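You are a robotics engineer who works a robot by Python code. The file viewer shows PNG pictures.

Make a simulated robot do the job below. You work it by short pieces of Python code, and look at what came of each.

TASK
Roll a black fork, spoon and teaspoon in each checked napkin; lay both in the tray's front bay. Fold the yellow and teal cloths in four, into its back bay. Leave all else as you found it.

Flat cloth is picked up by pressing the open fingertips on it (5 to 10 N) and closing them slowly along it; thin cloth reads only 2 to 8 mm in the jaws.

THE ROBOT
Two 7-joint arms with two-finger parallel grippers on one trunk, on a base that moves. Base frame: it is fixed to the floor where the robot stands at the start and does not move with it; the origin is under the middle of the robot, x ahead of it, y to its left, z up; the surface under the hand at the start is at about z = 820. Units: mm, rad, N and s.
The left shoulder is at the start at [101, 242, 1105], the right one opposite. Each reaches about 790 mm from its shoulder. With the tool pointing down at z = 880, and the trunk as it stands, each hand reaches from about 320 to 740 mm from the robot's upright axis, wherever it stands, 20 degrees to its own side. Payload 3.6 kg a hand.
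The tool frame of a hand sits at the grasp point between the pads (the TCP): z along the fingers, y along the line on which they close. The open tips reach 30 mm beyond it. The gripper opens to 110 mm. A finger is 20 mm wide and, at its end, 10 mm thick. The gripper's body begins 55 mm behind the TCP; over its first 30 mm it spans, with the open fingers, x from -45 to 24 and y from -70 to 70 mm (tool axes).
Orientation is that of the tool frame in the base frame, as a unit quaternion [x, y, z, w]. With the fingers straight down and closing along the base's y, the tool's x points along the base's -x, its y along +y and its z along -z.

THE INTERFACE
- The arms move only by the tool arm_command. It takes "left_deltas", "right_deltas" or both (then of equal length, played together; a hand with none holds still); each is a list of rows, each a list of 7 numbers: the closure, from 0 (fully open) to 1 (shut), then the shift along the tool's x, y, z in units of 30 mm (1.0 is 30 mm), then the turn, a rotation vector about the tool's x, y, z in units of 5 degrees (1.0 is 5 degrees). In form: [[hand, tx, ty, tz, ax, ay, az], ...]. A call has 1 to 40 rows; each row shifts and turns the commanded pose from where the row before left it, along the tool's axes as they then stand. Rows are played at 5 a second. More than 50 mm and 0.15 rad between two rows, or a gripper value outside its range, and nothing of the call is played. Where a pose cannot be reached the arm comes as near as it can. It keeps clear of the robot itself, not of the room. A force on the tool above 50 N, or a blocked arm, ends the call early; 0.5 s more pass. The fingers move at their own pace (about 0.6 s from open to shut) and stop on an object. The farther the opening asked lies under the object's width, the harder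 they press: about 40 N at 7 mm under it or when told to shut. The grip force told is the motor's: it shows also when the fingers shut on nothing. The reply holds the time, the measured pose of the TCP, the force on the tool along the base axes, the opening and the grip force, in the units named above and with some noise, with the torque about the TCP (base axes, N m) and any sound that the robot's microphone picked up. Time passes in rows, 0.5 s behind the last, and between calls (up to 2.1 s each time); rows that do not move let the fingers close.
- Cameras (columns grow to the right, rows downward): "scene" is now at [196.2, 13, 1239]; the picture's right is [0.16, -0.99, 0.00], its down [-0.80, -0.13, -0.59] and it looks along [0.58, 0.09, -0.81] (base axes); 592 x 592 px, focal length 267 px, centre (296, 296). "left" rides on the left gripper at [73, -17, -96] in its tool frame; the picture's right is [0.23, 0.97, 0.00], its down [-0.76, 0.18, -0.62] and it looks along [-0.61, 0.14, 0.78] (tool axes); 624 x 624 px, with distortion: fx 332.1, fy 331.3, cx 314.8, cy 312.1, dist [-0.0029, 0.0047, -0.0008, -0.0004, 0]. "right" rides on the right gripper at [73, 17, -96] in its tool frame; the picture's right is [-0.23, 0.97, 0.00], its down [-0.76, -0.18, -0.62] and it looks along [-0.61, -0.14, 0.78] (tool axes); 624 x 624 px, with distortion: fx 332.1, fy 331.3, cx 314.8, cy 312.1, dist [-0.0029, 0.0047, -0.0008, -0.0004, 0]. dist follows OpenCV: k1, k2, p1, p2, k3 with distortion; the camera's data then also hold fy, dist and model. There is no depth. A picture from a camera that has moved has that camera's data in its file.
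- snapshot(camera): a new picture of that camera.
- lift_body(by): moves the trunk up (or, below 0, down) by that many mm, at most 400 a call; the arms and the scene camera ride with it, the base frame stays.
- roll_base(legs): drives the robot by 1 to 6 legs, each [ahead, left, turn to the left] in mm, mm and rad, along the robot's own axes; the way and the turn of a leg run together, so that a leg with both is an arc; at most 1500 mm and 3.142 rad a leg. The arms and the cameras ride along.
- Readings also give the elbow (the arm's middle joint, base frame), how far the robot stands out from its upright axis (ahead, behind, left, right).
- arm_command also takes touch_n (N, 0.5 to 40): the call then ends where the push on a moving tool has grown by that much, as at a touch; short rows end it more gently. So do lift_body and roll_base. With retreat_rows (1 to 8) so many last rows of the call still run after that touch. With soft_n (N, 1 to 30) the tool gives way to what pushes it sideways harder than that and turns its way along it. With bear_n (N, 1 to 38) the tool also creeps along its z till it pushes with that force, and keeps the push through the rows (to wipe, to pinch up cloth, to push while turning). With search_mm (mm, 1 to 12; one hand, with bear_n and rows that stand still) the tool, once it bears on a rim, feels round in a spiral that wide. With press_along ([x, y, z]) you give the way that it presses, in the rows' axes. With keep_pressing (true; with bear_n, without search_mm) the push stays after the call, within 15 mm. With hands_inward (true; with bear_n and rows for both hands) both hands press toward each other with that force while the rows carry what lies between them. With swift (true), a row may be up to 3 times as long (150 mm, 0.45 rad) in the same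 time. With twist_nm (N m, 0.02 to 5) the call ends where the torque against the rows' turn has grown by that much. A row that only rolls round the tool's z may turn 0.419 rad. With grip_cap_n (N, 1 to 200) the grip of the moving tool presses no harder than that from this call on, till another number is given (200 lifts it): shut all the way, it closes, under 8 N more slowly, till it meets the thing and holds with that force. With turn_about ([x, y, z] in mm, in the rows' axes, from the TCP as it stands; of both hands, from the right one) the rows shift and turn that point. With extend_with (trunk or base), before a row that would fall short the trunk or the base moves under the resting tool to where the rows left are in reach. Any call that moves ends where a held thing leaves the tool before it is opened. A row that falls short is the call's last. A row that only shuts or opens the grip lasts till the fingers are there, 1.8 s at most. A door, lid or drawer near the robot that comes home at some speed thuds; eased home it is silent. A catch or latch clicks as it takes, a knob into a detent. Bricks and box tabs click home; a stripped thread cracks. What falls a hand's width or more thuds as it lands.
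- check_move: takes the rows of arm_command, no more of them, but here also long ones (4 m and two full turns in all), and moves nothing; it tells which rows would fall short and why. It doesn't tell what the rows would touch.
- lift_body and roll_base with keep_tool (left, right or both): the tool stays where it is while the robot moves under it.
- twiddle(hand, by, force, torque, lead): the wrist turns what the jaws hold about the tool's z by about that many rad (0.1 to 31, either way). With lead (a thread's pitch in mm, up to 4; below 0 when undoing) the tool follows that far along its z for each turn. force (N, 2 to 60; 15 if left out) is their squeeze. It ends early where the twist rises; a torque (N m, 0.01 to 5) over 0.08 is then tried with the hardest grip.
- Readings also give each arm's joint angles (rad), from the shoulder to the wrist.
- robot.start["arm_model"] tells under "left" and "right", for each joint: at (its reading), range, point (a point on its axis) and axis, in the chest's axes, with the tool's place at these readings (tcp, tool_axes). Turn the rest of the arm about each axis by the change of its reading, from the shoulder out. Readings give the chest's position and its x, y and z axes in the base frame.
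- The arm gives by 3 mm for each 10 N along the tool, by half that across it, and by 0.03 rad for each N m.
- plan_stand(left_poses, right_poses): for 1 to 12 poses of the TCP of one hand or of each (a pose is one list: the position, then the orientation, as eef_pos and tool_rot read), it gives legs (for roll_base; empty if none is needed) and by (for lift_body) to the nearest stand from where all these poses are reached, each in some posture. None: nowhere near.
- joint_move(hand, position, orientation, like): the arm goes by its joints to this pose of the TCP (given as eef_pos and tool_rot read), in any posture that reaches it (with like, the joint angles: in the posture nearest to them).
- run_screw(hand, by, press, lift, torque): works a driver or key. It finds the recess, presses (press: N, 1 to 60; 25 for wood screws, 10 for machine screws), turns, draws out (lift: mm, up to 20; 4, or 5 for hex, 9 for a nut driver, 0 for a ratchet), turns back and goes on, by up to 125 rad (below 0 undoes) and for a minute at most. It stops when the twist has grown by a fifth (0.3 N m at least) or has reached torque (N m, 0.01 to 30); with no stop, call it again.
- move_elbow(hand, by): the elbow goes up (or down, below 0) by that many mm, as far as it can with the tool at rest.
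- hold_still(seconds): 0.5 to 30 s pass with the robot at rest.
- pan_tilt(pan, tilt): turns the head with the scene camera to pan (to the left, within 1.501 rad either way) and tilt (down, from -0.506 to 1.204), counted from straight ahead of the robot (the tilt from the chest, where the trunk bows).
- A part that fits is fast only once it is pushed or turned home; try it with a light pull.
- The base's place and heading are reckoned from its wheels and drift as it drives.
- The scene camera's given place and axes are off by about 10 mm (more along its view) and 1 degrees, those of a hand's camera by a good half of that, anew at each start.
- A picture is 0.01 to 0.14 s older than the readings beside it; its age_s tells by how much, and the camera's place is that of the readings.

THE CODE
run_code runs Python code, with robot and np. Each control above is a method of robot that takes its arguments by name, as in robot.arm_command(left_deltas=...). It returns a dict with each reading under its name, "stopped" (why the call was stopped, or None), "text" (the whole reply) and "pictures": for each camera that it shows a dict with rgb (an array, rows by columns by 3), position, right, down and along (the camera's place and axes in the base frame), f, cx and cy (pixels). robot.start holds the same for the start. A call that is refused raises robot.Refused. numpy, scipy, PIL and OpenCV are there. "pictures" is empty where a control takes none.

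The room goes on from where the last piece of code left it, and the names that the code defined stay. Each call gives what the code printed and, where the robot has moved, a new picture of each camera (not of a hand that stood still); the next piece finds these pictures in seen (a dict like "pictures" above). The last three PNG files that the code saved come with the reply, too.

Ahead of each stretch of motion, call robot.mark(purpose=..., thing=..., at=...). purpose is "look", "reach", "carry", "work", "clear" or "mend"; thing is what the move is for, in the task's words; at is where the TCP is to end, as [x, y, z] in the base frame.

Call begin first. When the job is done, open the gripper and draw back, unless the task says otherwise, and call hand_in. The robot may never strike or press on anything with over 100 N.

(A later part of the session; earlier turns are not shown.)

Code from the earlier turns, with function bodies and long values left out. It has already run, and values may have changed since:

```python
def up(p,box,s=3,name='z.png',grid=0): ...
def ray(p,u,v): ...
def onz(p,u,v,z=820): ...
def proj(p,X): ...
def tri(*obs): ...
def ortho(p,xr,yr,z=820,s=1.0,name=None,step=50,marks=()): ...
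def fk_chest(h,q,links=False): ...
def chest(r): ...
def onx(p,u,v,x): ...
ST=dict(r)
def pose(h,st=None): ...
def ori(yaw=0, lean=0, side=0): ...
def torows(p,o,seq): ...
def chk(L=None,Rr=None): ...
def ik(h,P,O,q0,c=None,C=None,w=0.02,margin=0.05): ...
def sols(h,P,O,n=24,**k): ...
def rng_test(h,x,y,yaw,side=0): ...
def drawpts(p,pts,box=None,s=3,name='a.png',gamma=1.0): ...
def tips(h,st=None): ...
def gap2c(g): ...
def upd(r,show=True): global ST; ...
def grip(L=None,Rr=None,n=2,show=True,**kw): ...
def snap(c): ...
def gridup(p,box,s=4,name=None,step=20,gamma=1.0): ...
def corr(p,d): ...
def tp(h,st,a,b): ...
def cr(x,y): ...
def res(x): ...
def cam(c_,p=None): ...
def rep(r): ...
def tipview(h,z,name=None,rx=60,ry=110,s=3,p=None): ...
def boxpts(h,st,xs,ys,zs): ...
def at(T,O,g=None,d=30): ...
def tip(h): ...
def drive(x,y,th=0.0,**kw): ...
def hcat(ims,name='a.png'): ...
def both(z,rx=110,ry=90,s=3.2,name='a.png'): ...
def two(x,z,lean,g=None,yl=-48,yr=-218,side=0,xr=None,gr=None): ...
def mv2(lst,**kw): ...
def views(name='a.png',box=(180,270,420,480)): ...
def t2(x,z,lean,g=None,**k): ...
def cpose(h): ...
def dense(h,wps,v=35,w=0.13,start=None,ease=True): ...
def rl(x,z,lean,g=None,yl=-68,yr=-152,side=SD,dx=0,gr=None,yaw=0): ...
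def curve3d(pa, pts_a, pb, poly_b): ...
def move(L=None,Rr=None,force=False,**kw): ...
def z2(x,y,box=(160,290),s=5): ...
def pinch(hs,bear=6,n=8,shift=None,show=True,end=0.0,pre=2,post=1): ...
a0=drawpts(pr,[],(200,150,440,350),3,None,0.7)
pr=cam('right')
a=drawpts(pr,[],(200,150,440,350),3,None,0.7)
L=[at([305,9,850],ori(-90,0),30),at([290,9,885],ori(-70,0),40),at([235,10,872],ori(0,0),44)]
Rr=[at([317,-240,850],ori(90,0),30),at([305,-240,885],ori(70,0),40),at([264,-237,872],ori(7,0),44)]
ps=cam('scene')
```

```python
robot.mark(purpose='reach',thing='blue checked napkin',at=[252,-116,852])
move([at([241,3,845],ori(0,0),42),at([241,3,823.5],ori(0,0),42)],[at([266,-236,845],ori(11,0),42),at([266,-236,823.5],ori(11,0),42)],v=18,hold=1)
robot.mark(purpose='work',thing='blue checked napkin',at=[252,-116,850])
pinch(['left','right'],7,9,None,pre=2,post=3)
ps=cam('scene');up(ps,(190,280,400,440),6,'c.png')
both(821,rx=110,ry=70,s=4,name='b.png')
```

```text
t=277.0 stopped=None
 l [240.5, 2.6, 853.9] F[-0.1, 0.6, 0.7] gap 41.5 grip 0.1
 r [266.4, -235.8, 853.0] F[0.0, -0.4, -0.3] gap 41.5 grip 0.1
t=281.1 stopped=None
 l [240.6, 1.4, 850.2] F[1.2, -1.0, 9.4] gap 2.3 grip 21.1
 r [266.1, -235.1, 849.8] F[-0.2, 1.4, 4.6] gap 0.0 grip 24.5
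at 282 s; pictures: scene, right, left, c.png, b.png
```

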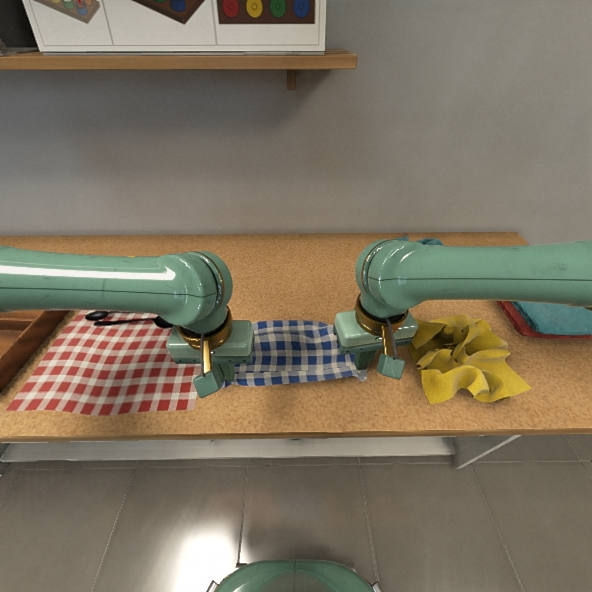

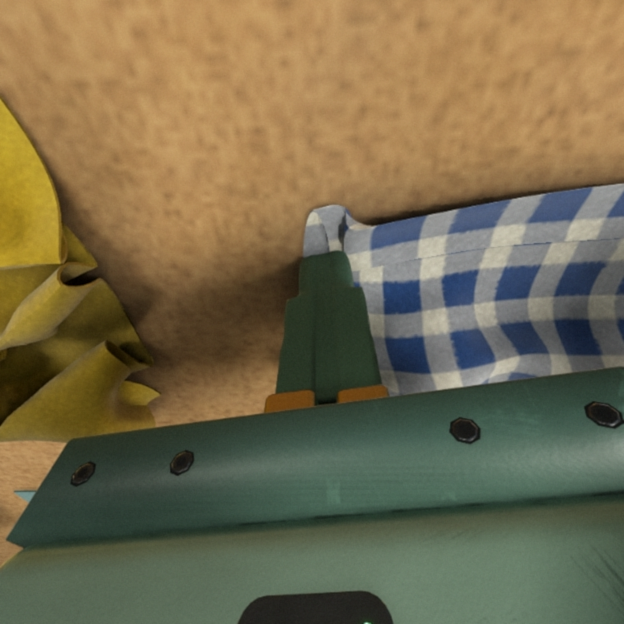

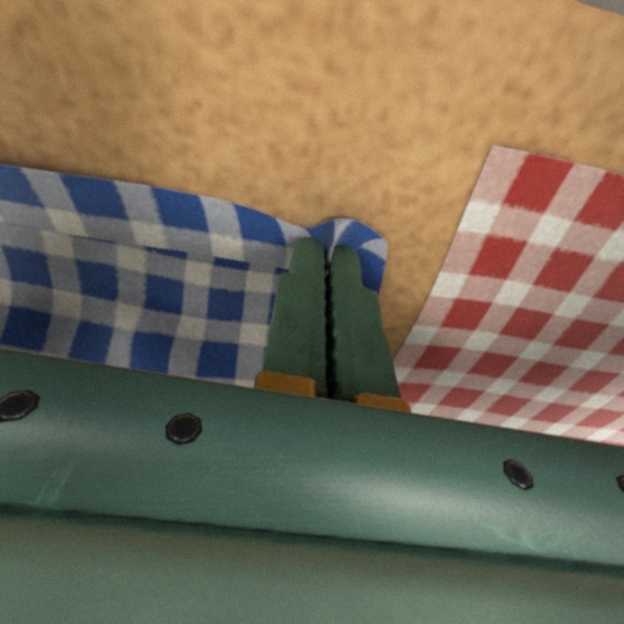

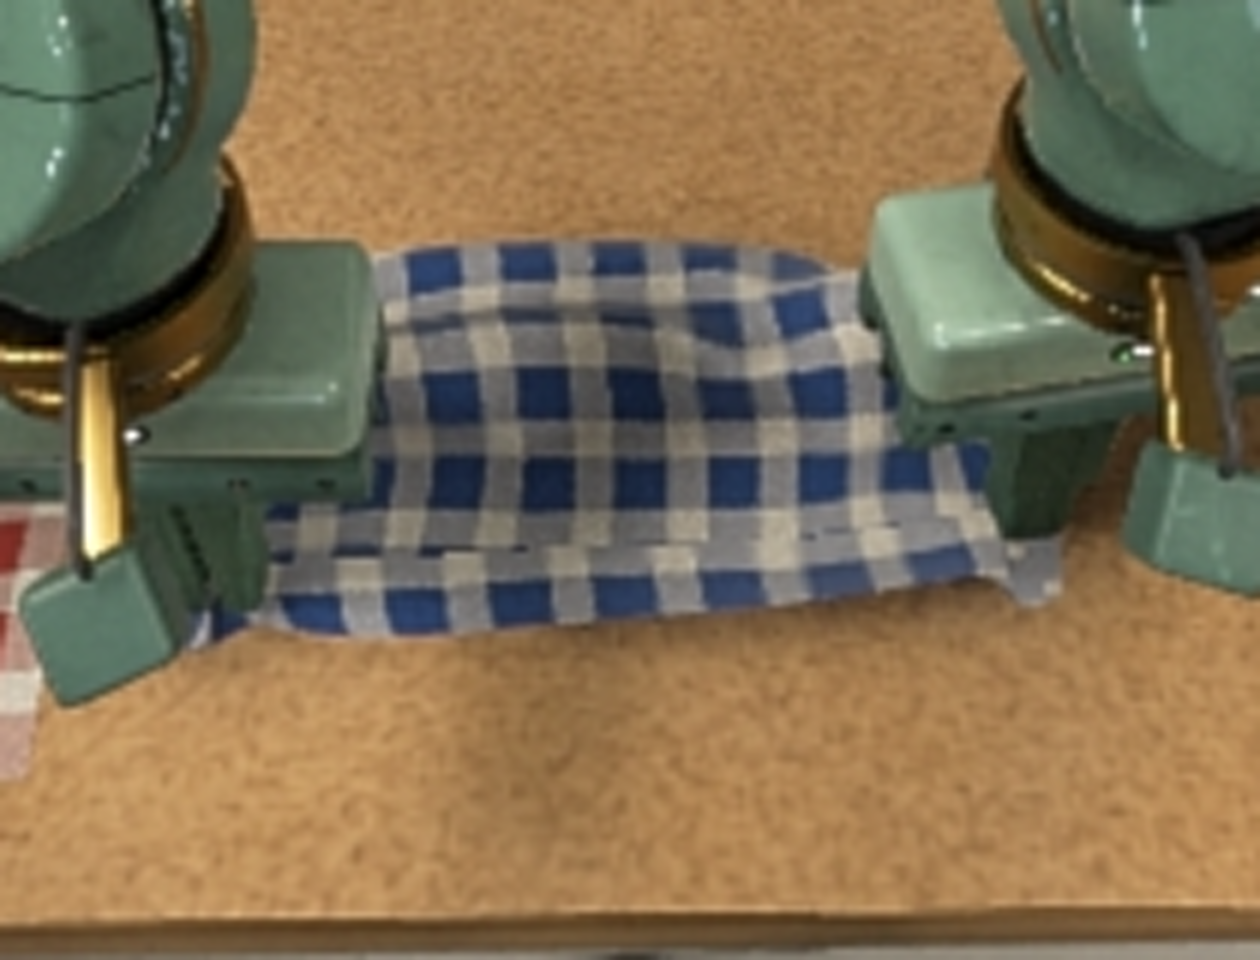

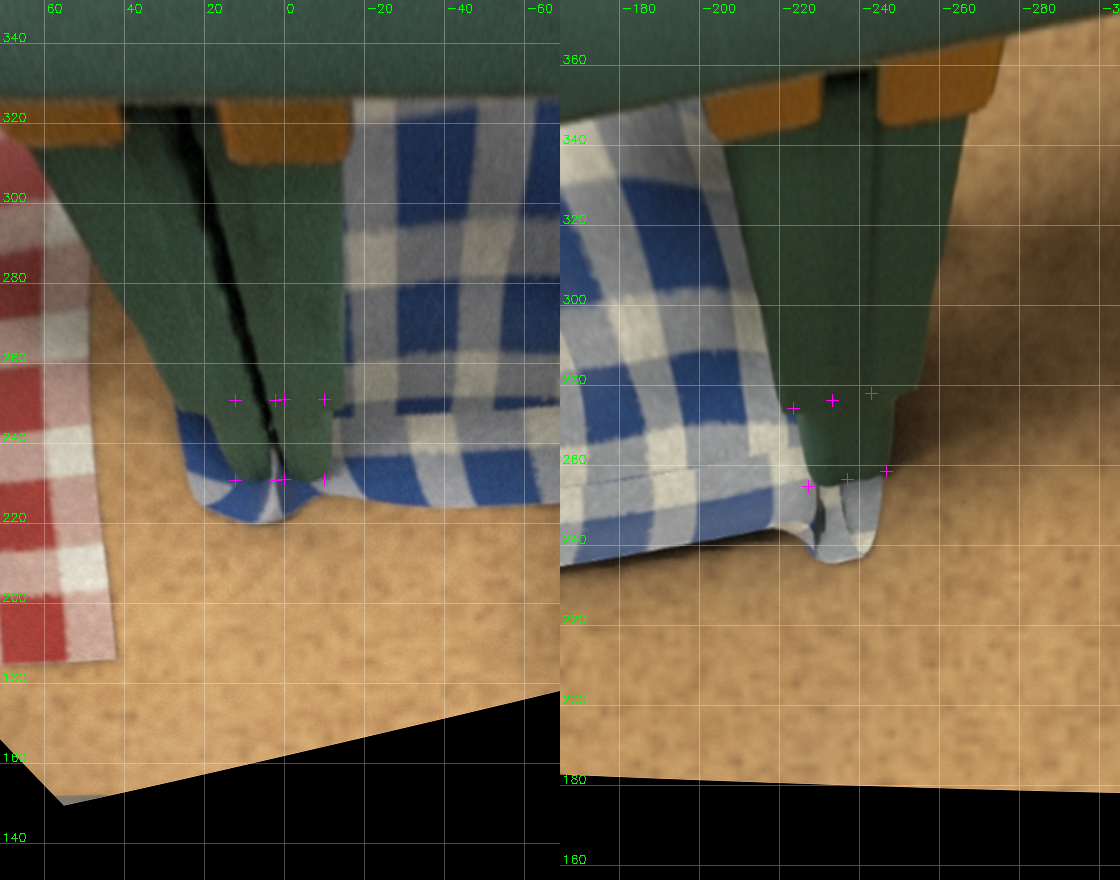

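```python
robot.mark(purpose='mend',thing='blue checked napkin',at=[262,-228,880])
move(Rr=[at([266,-235,835],ori(11,0),0),at([262,-228,855],ori(11,0),44)],v=12,hold=2)
pr=cam('right');a=drawpts(pr,[],(200,130,480,370),4,'a.png',0.7)
tipview('right',821,'b.png',rx=90,ry=70,s=5)
```

```text
t=283.8 stopped=None
 l [240.7, 1.5, 850.2] F[0.3, -0.9, 8.8] gap 2.3 grip 20.8
 r [261.7, -228.4, 882.7] F[0.1, -0.4, -0.5] gap 43.8 grip 0.0
at 284 s; pictures: scene, right, a.png, b.png
```

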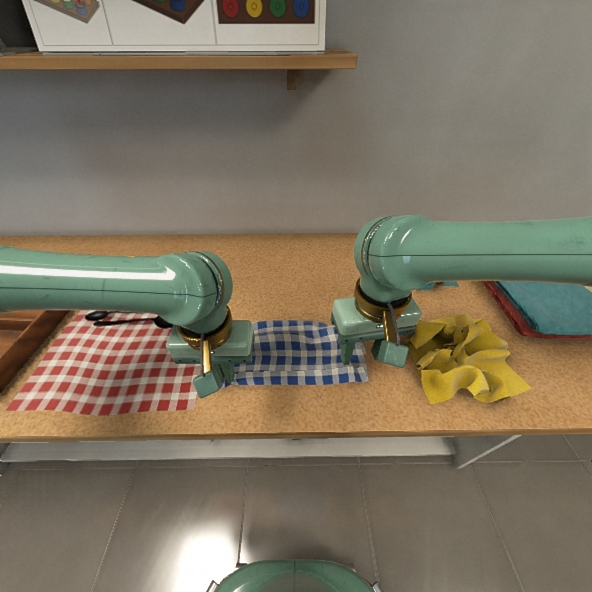

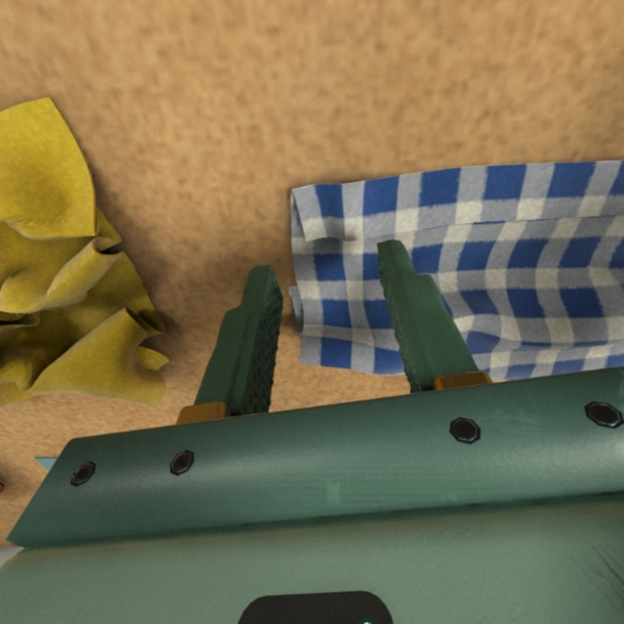

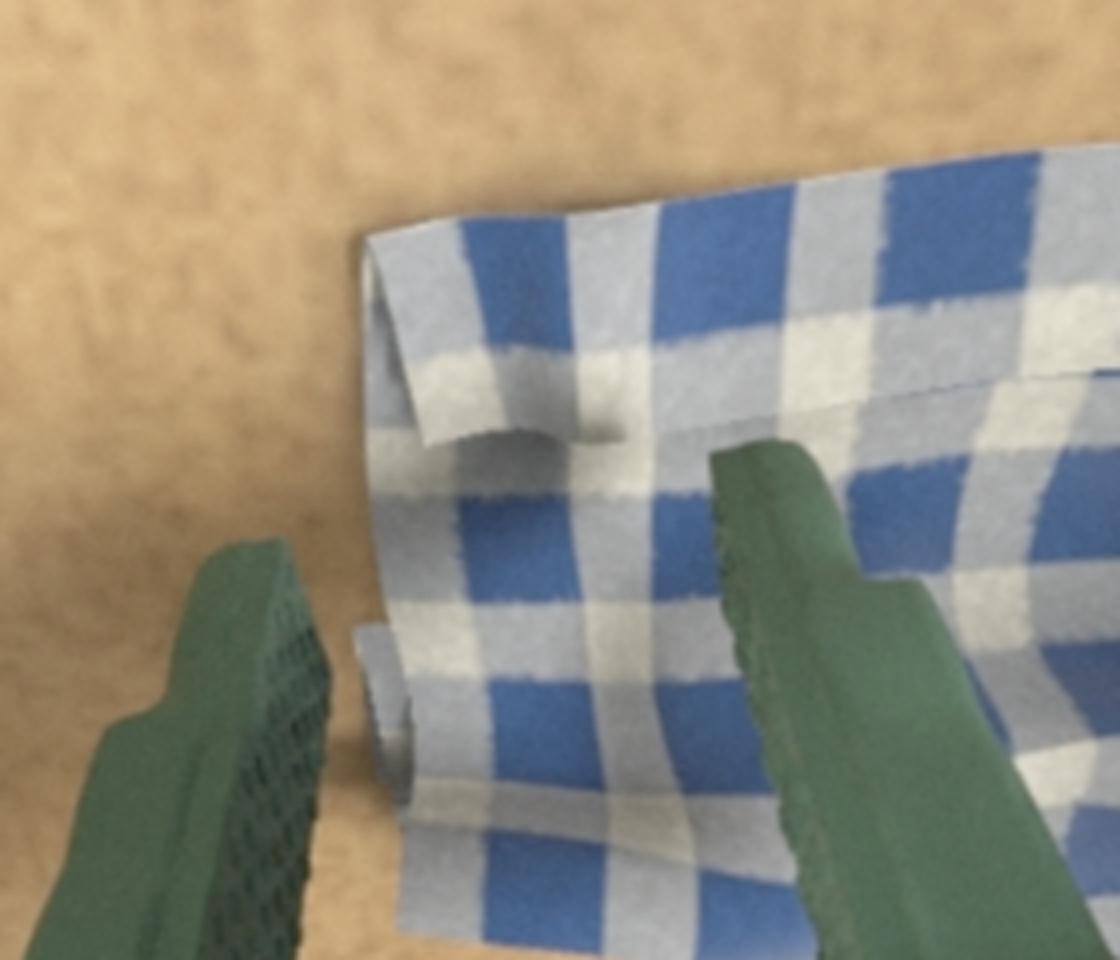

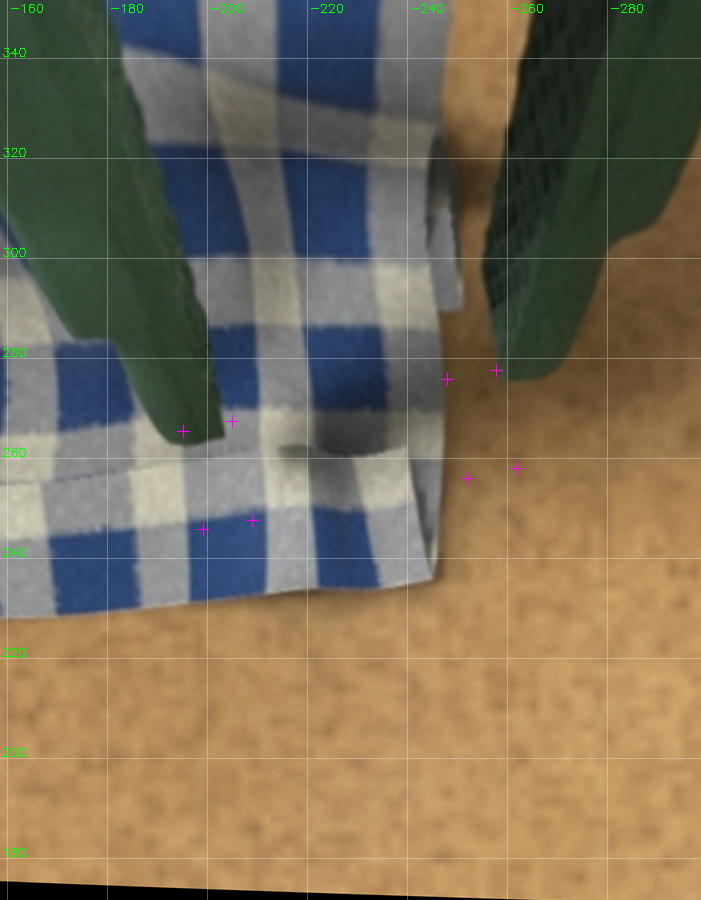

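```python
move(Rr=[at([249,-219,838],ori(5,0),40),at([248,-218,823.5],ori(5,0),40)],v=14,hold=1)
pinch(['right'],8,9,[-1.5,17,0],pre=3,post=3)
pr=cam('right');a=drawpts(pr,[],(200,130,480,370),4,'a.png',0.7)
```

```text
t=287.9 stopped=None
 l [240.7, 1.5, 850.2] F[0.4, -1.2, 9.2] gap 2.3 grip 21.3
 r [248.1, -218.5, 853.9] F[-0.1, -0.3, -0.3] gap 39.7 grip 0.0
t=291.1 stopped=None
 l [240.6, 1.4, 850.3] F[1.0, -0.3, 8.5] gap 2.3 grip 21.0
 r [247.9, -202.6, 849.5] F[0.4, -4.7, 8.0] gap 6.4 grip 18.2
at 291 s; pictures: scene, right, a.png
```

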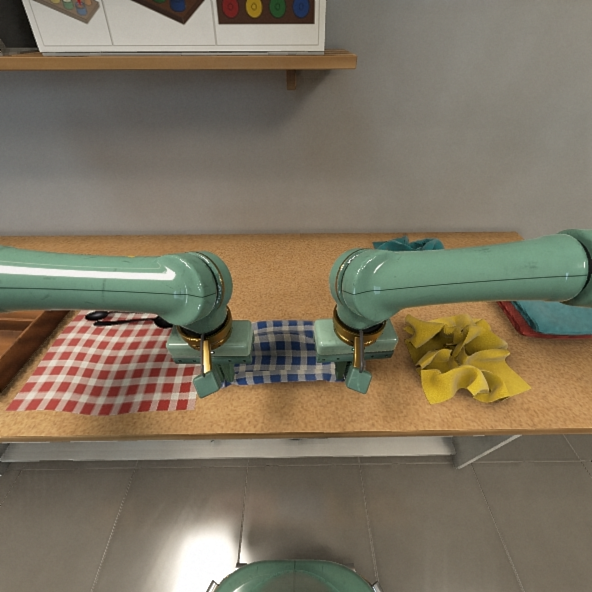

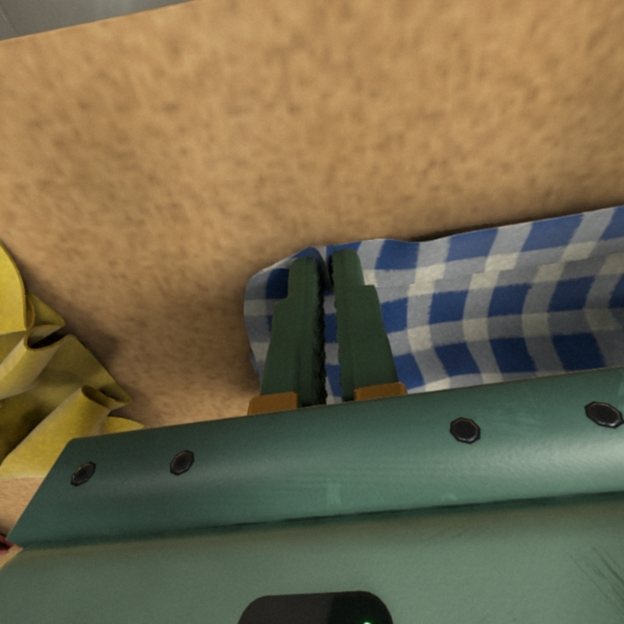

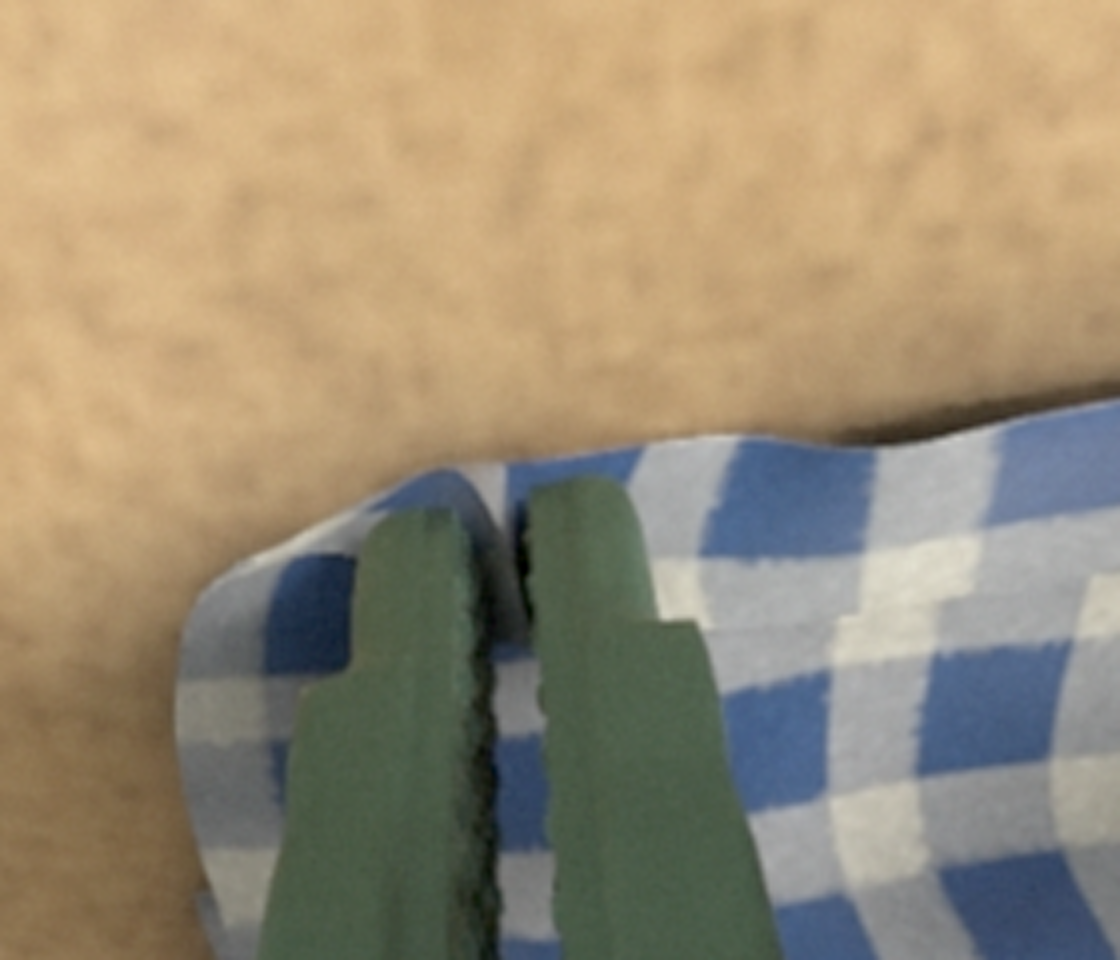

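```python
robot.mark(purpose='work',thing='blue checked napkin',at=[255,-100,880])
move([at([243,1,832],ori(0,0)),at([252,1,852],ori(0,0))],[at([249,-202,832],ori(4,0)),at([256,-202,852],ori(0,0))],v=8,hold=2)
pr=cam('right');pl=cam('left');hcat([drawpts(pl,[],(200,130,480,370),3,None,0.7),drawpts(pr,[],(200,130,480,370),3,None,0.7)],'a.png')
ps=cam('scene');up(ps,(190,280,400,440),6,'c.png')
```

```text
t=293.0 stopped=None
 l [252.4, 2.3, 881.7] F[-0.3, 0.2, 0.6] gap 2.0 grip 20.2
 r [254.9, -200.8, 881.3] F[0.0, -0.3, -0.4] gap 2.0 grip 21.1
at 293 s; pictures: scene, right, left, a.png, c.png
```

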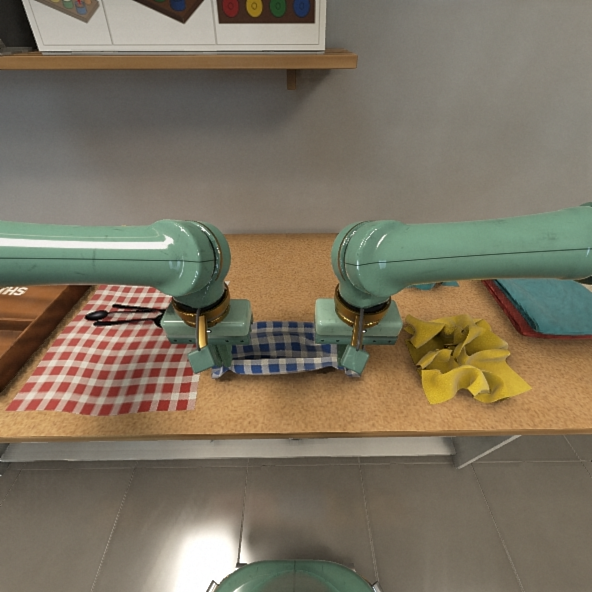

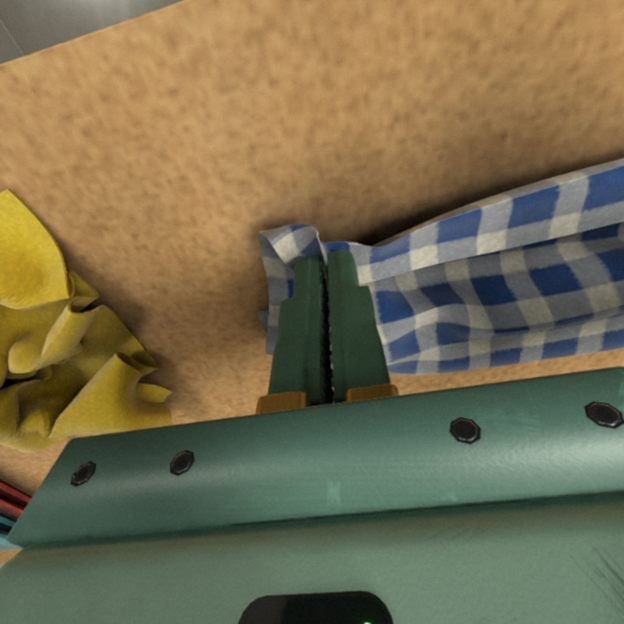

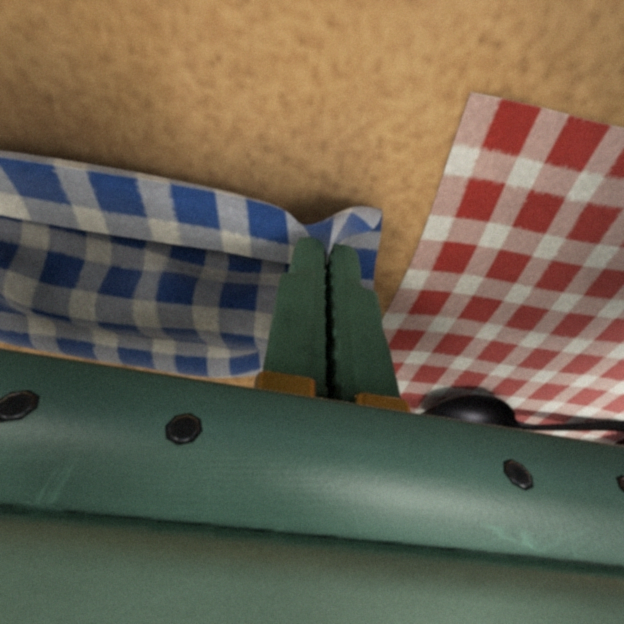

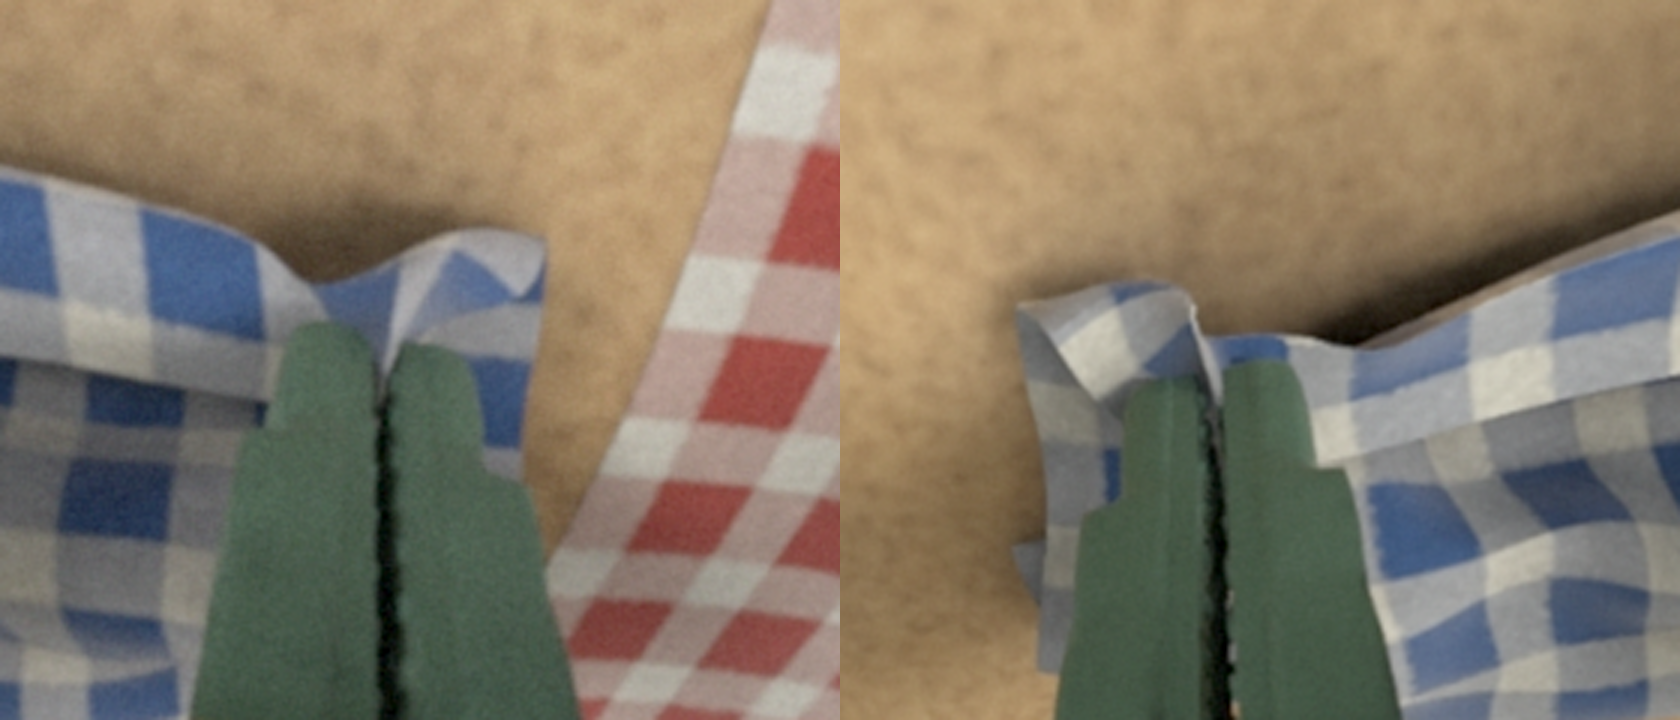

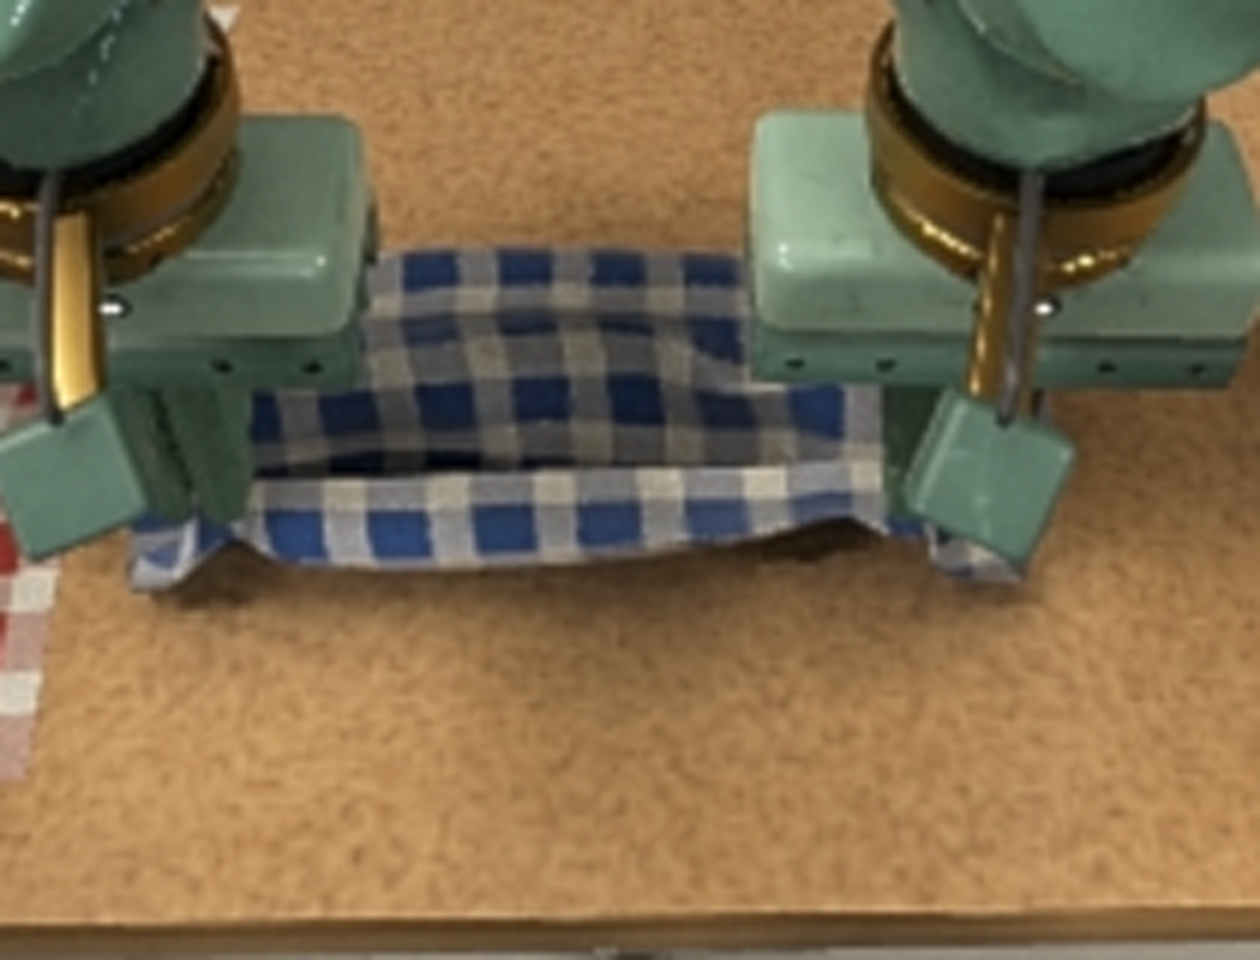

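```python
robot.mark(purpose='work',thing='blue checked napkin',at=[540,-106,860])
def yy(x,z,lean,yl,yr,g=None,xr=None,yaw=0): return at([x,yl,z],ori(yaw,lean),g),at([x if xr is None else xr,yr,z],ori(yaw,lean),g)
mv2([yy(285,905,0,-1,-203),yy(330,935,0,-3,-205)],v=26,show=False)
drive(-92,-110,0.0)
print(tip('left'),tip('right'))
mv2([yy(475,895,6,-5,-206),yy(520,858,12,-5,-206),yy(543,832,14,-5,-206)],v=24,hold=1)
ps=cam('scene');up(ps,(170,280,420,500),5,'c.png')
ortho(ps,(230,640),(-330,110),822,2.2,'b.png',step=20);
```

```text
t=296.8 stopped=None
 l [419.7, -0.0, 964.6] F[0.0, 0.2, 0.4] gap 2.0 grip 20.7
 r [420.3, -202.9, 965.1] F[0.2, -0.2, -0.4] gap 2.0 grip 20.6
[-91.9, -110.7, -0.004]
[4.1969988e+02 5.9999700e-02 9.3460006e+02] [ 420.30006    -202.84000012  935.10006   ]
t=299.5 stopped=None
 l [535.9, -5.3, 861.0] F[-0.3, 0.4, 0.5] gap 2.0 grip 20.1
 r [535.5, -205.6, 861.6] F[0.3, -0.3, -0.2] gap 2.0 grip 20.6
at 300 s; pictures: scene, right, left, c.png, b.png
```

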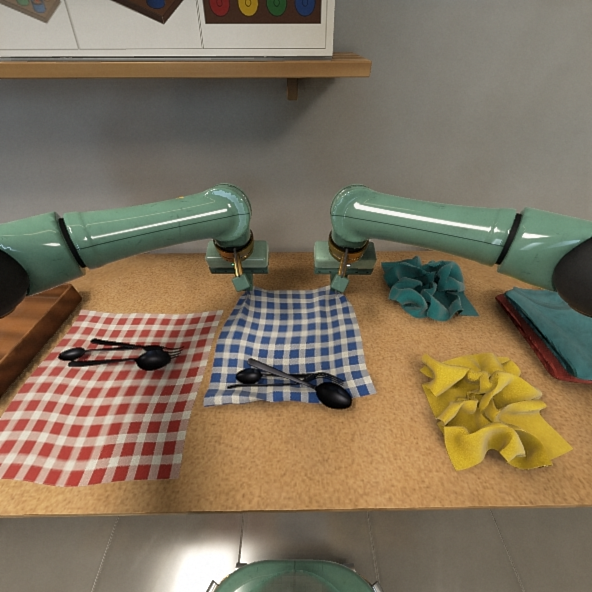

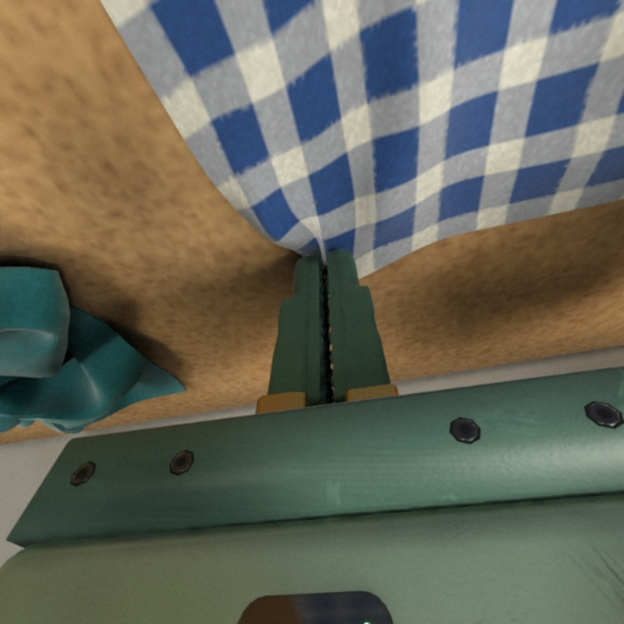

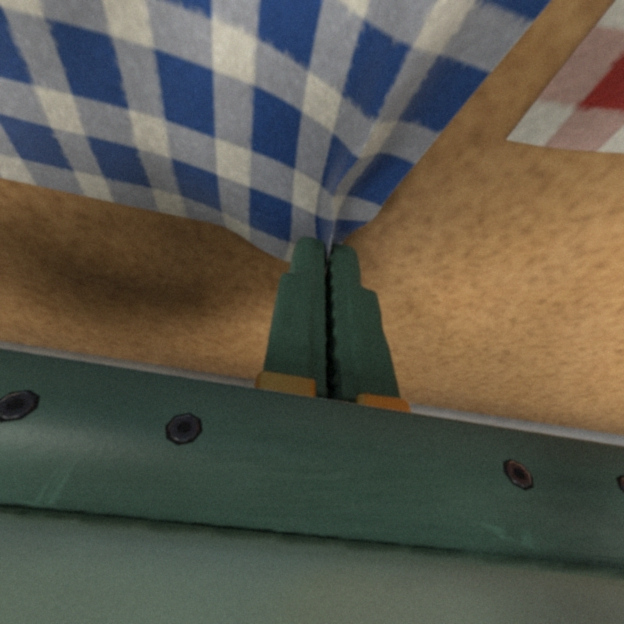

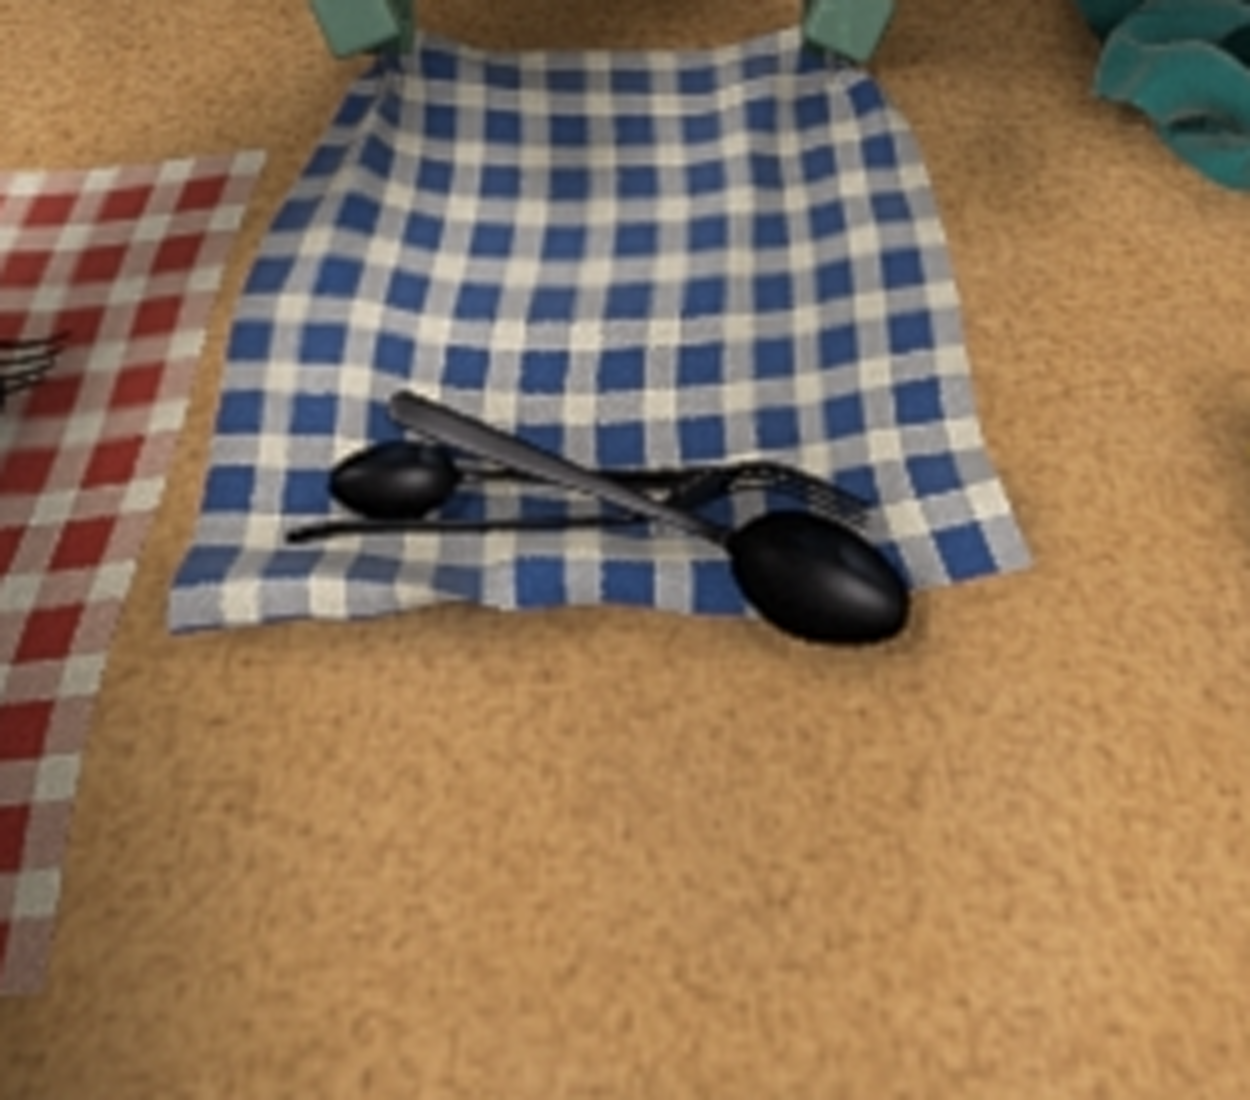

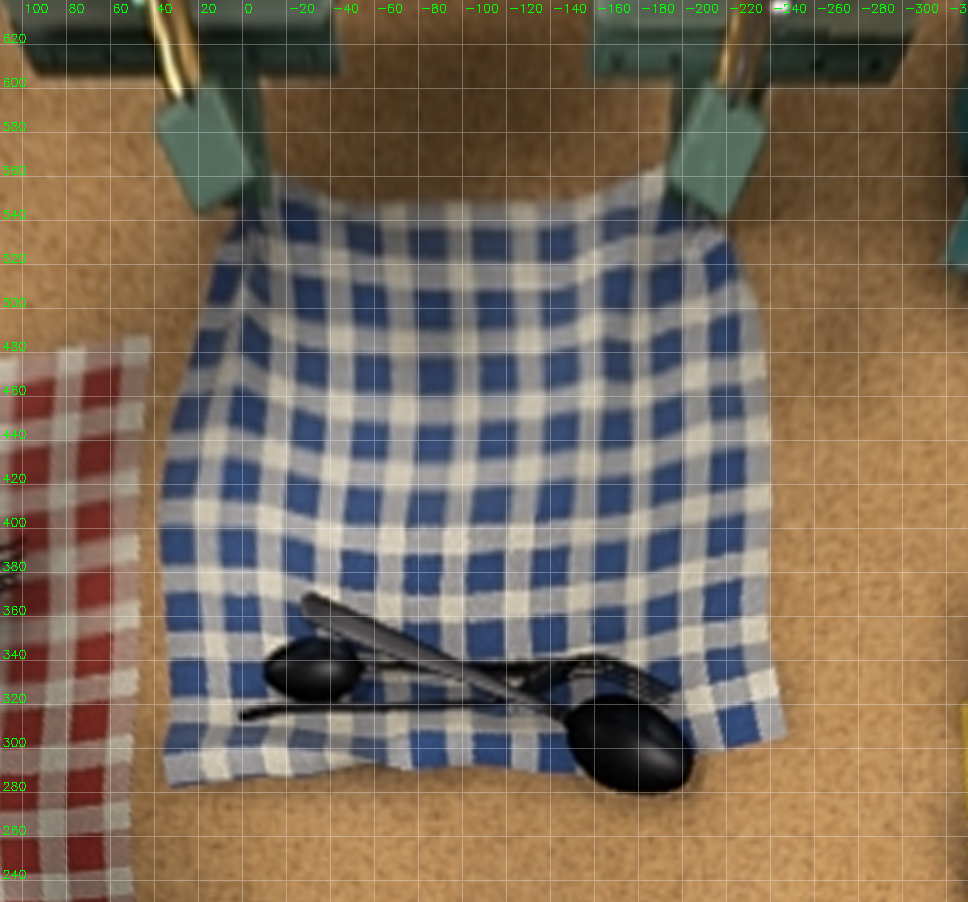

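```python
robot.mark(purpose='clear',thing='blue checked napkin',at=[543,-106,852])
mv2([yy(543,824.5,10,-5,-206)],v=10,show=False)
pinch(['left','right'],4,6,{'left':[0,17,0],'right':[0,-17,0]},end=38,pre=2,post=1)
robot.mark(purpose='mend',thing='black spoon',at=[262,-176,880])
L=[at([535,13,860],ori(0,8),40),at([430,18,900],ori(-45,3),42),at([312,18,880],ori(-90,0),42)]
Rr=[at([535,-222,860],ori(0,8),36),at([400,-200,900],ori(0,3),26),at([262,-176,862],ori(0,0),20)]
move(L,Rr,v=32,w=0.13,hold=1)
ps=cam('scene');up(ps,(170,260,420,480),5,'c.png')
both(821,rx=120,ry=80,s=3.6,name='b.png')
```

```text
t=302.6 stopped=None
 l [538.2, 11.7, 853.3] F[-0.2, 0.3, 0.4] gap 38.3 grip 0.0
 r [538.9, -222.9, 851.6] F[0.4, -0.4, -0.2] gap 38.0 grip 0.1
t=305.9 stopped=None
 l [311.9, 17.8, 910.4] F[0.2, 0.4, 0.8] gap 41.2 grip 0.0
 r [260.8, -177.0, 892.1] F[-0.1, -0.5, -0.4] gap 19.1 grip 0.0
at 306 s; pictures: scene, right, left, c.png, b.png
```

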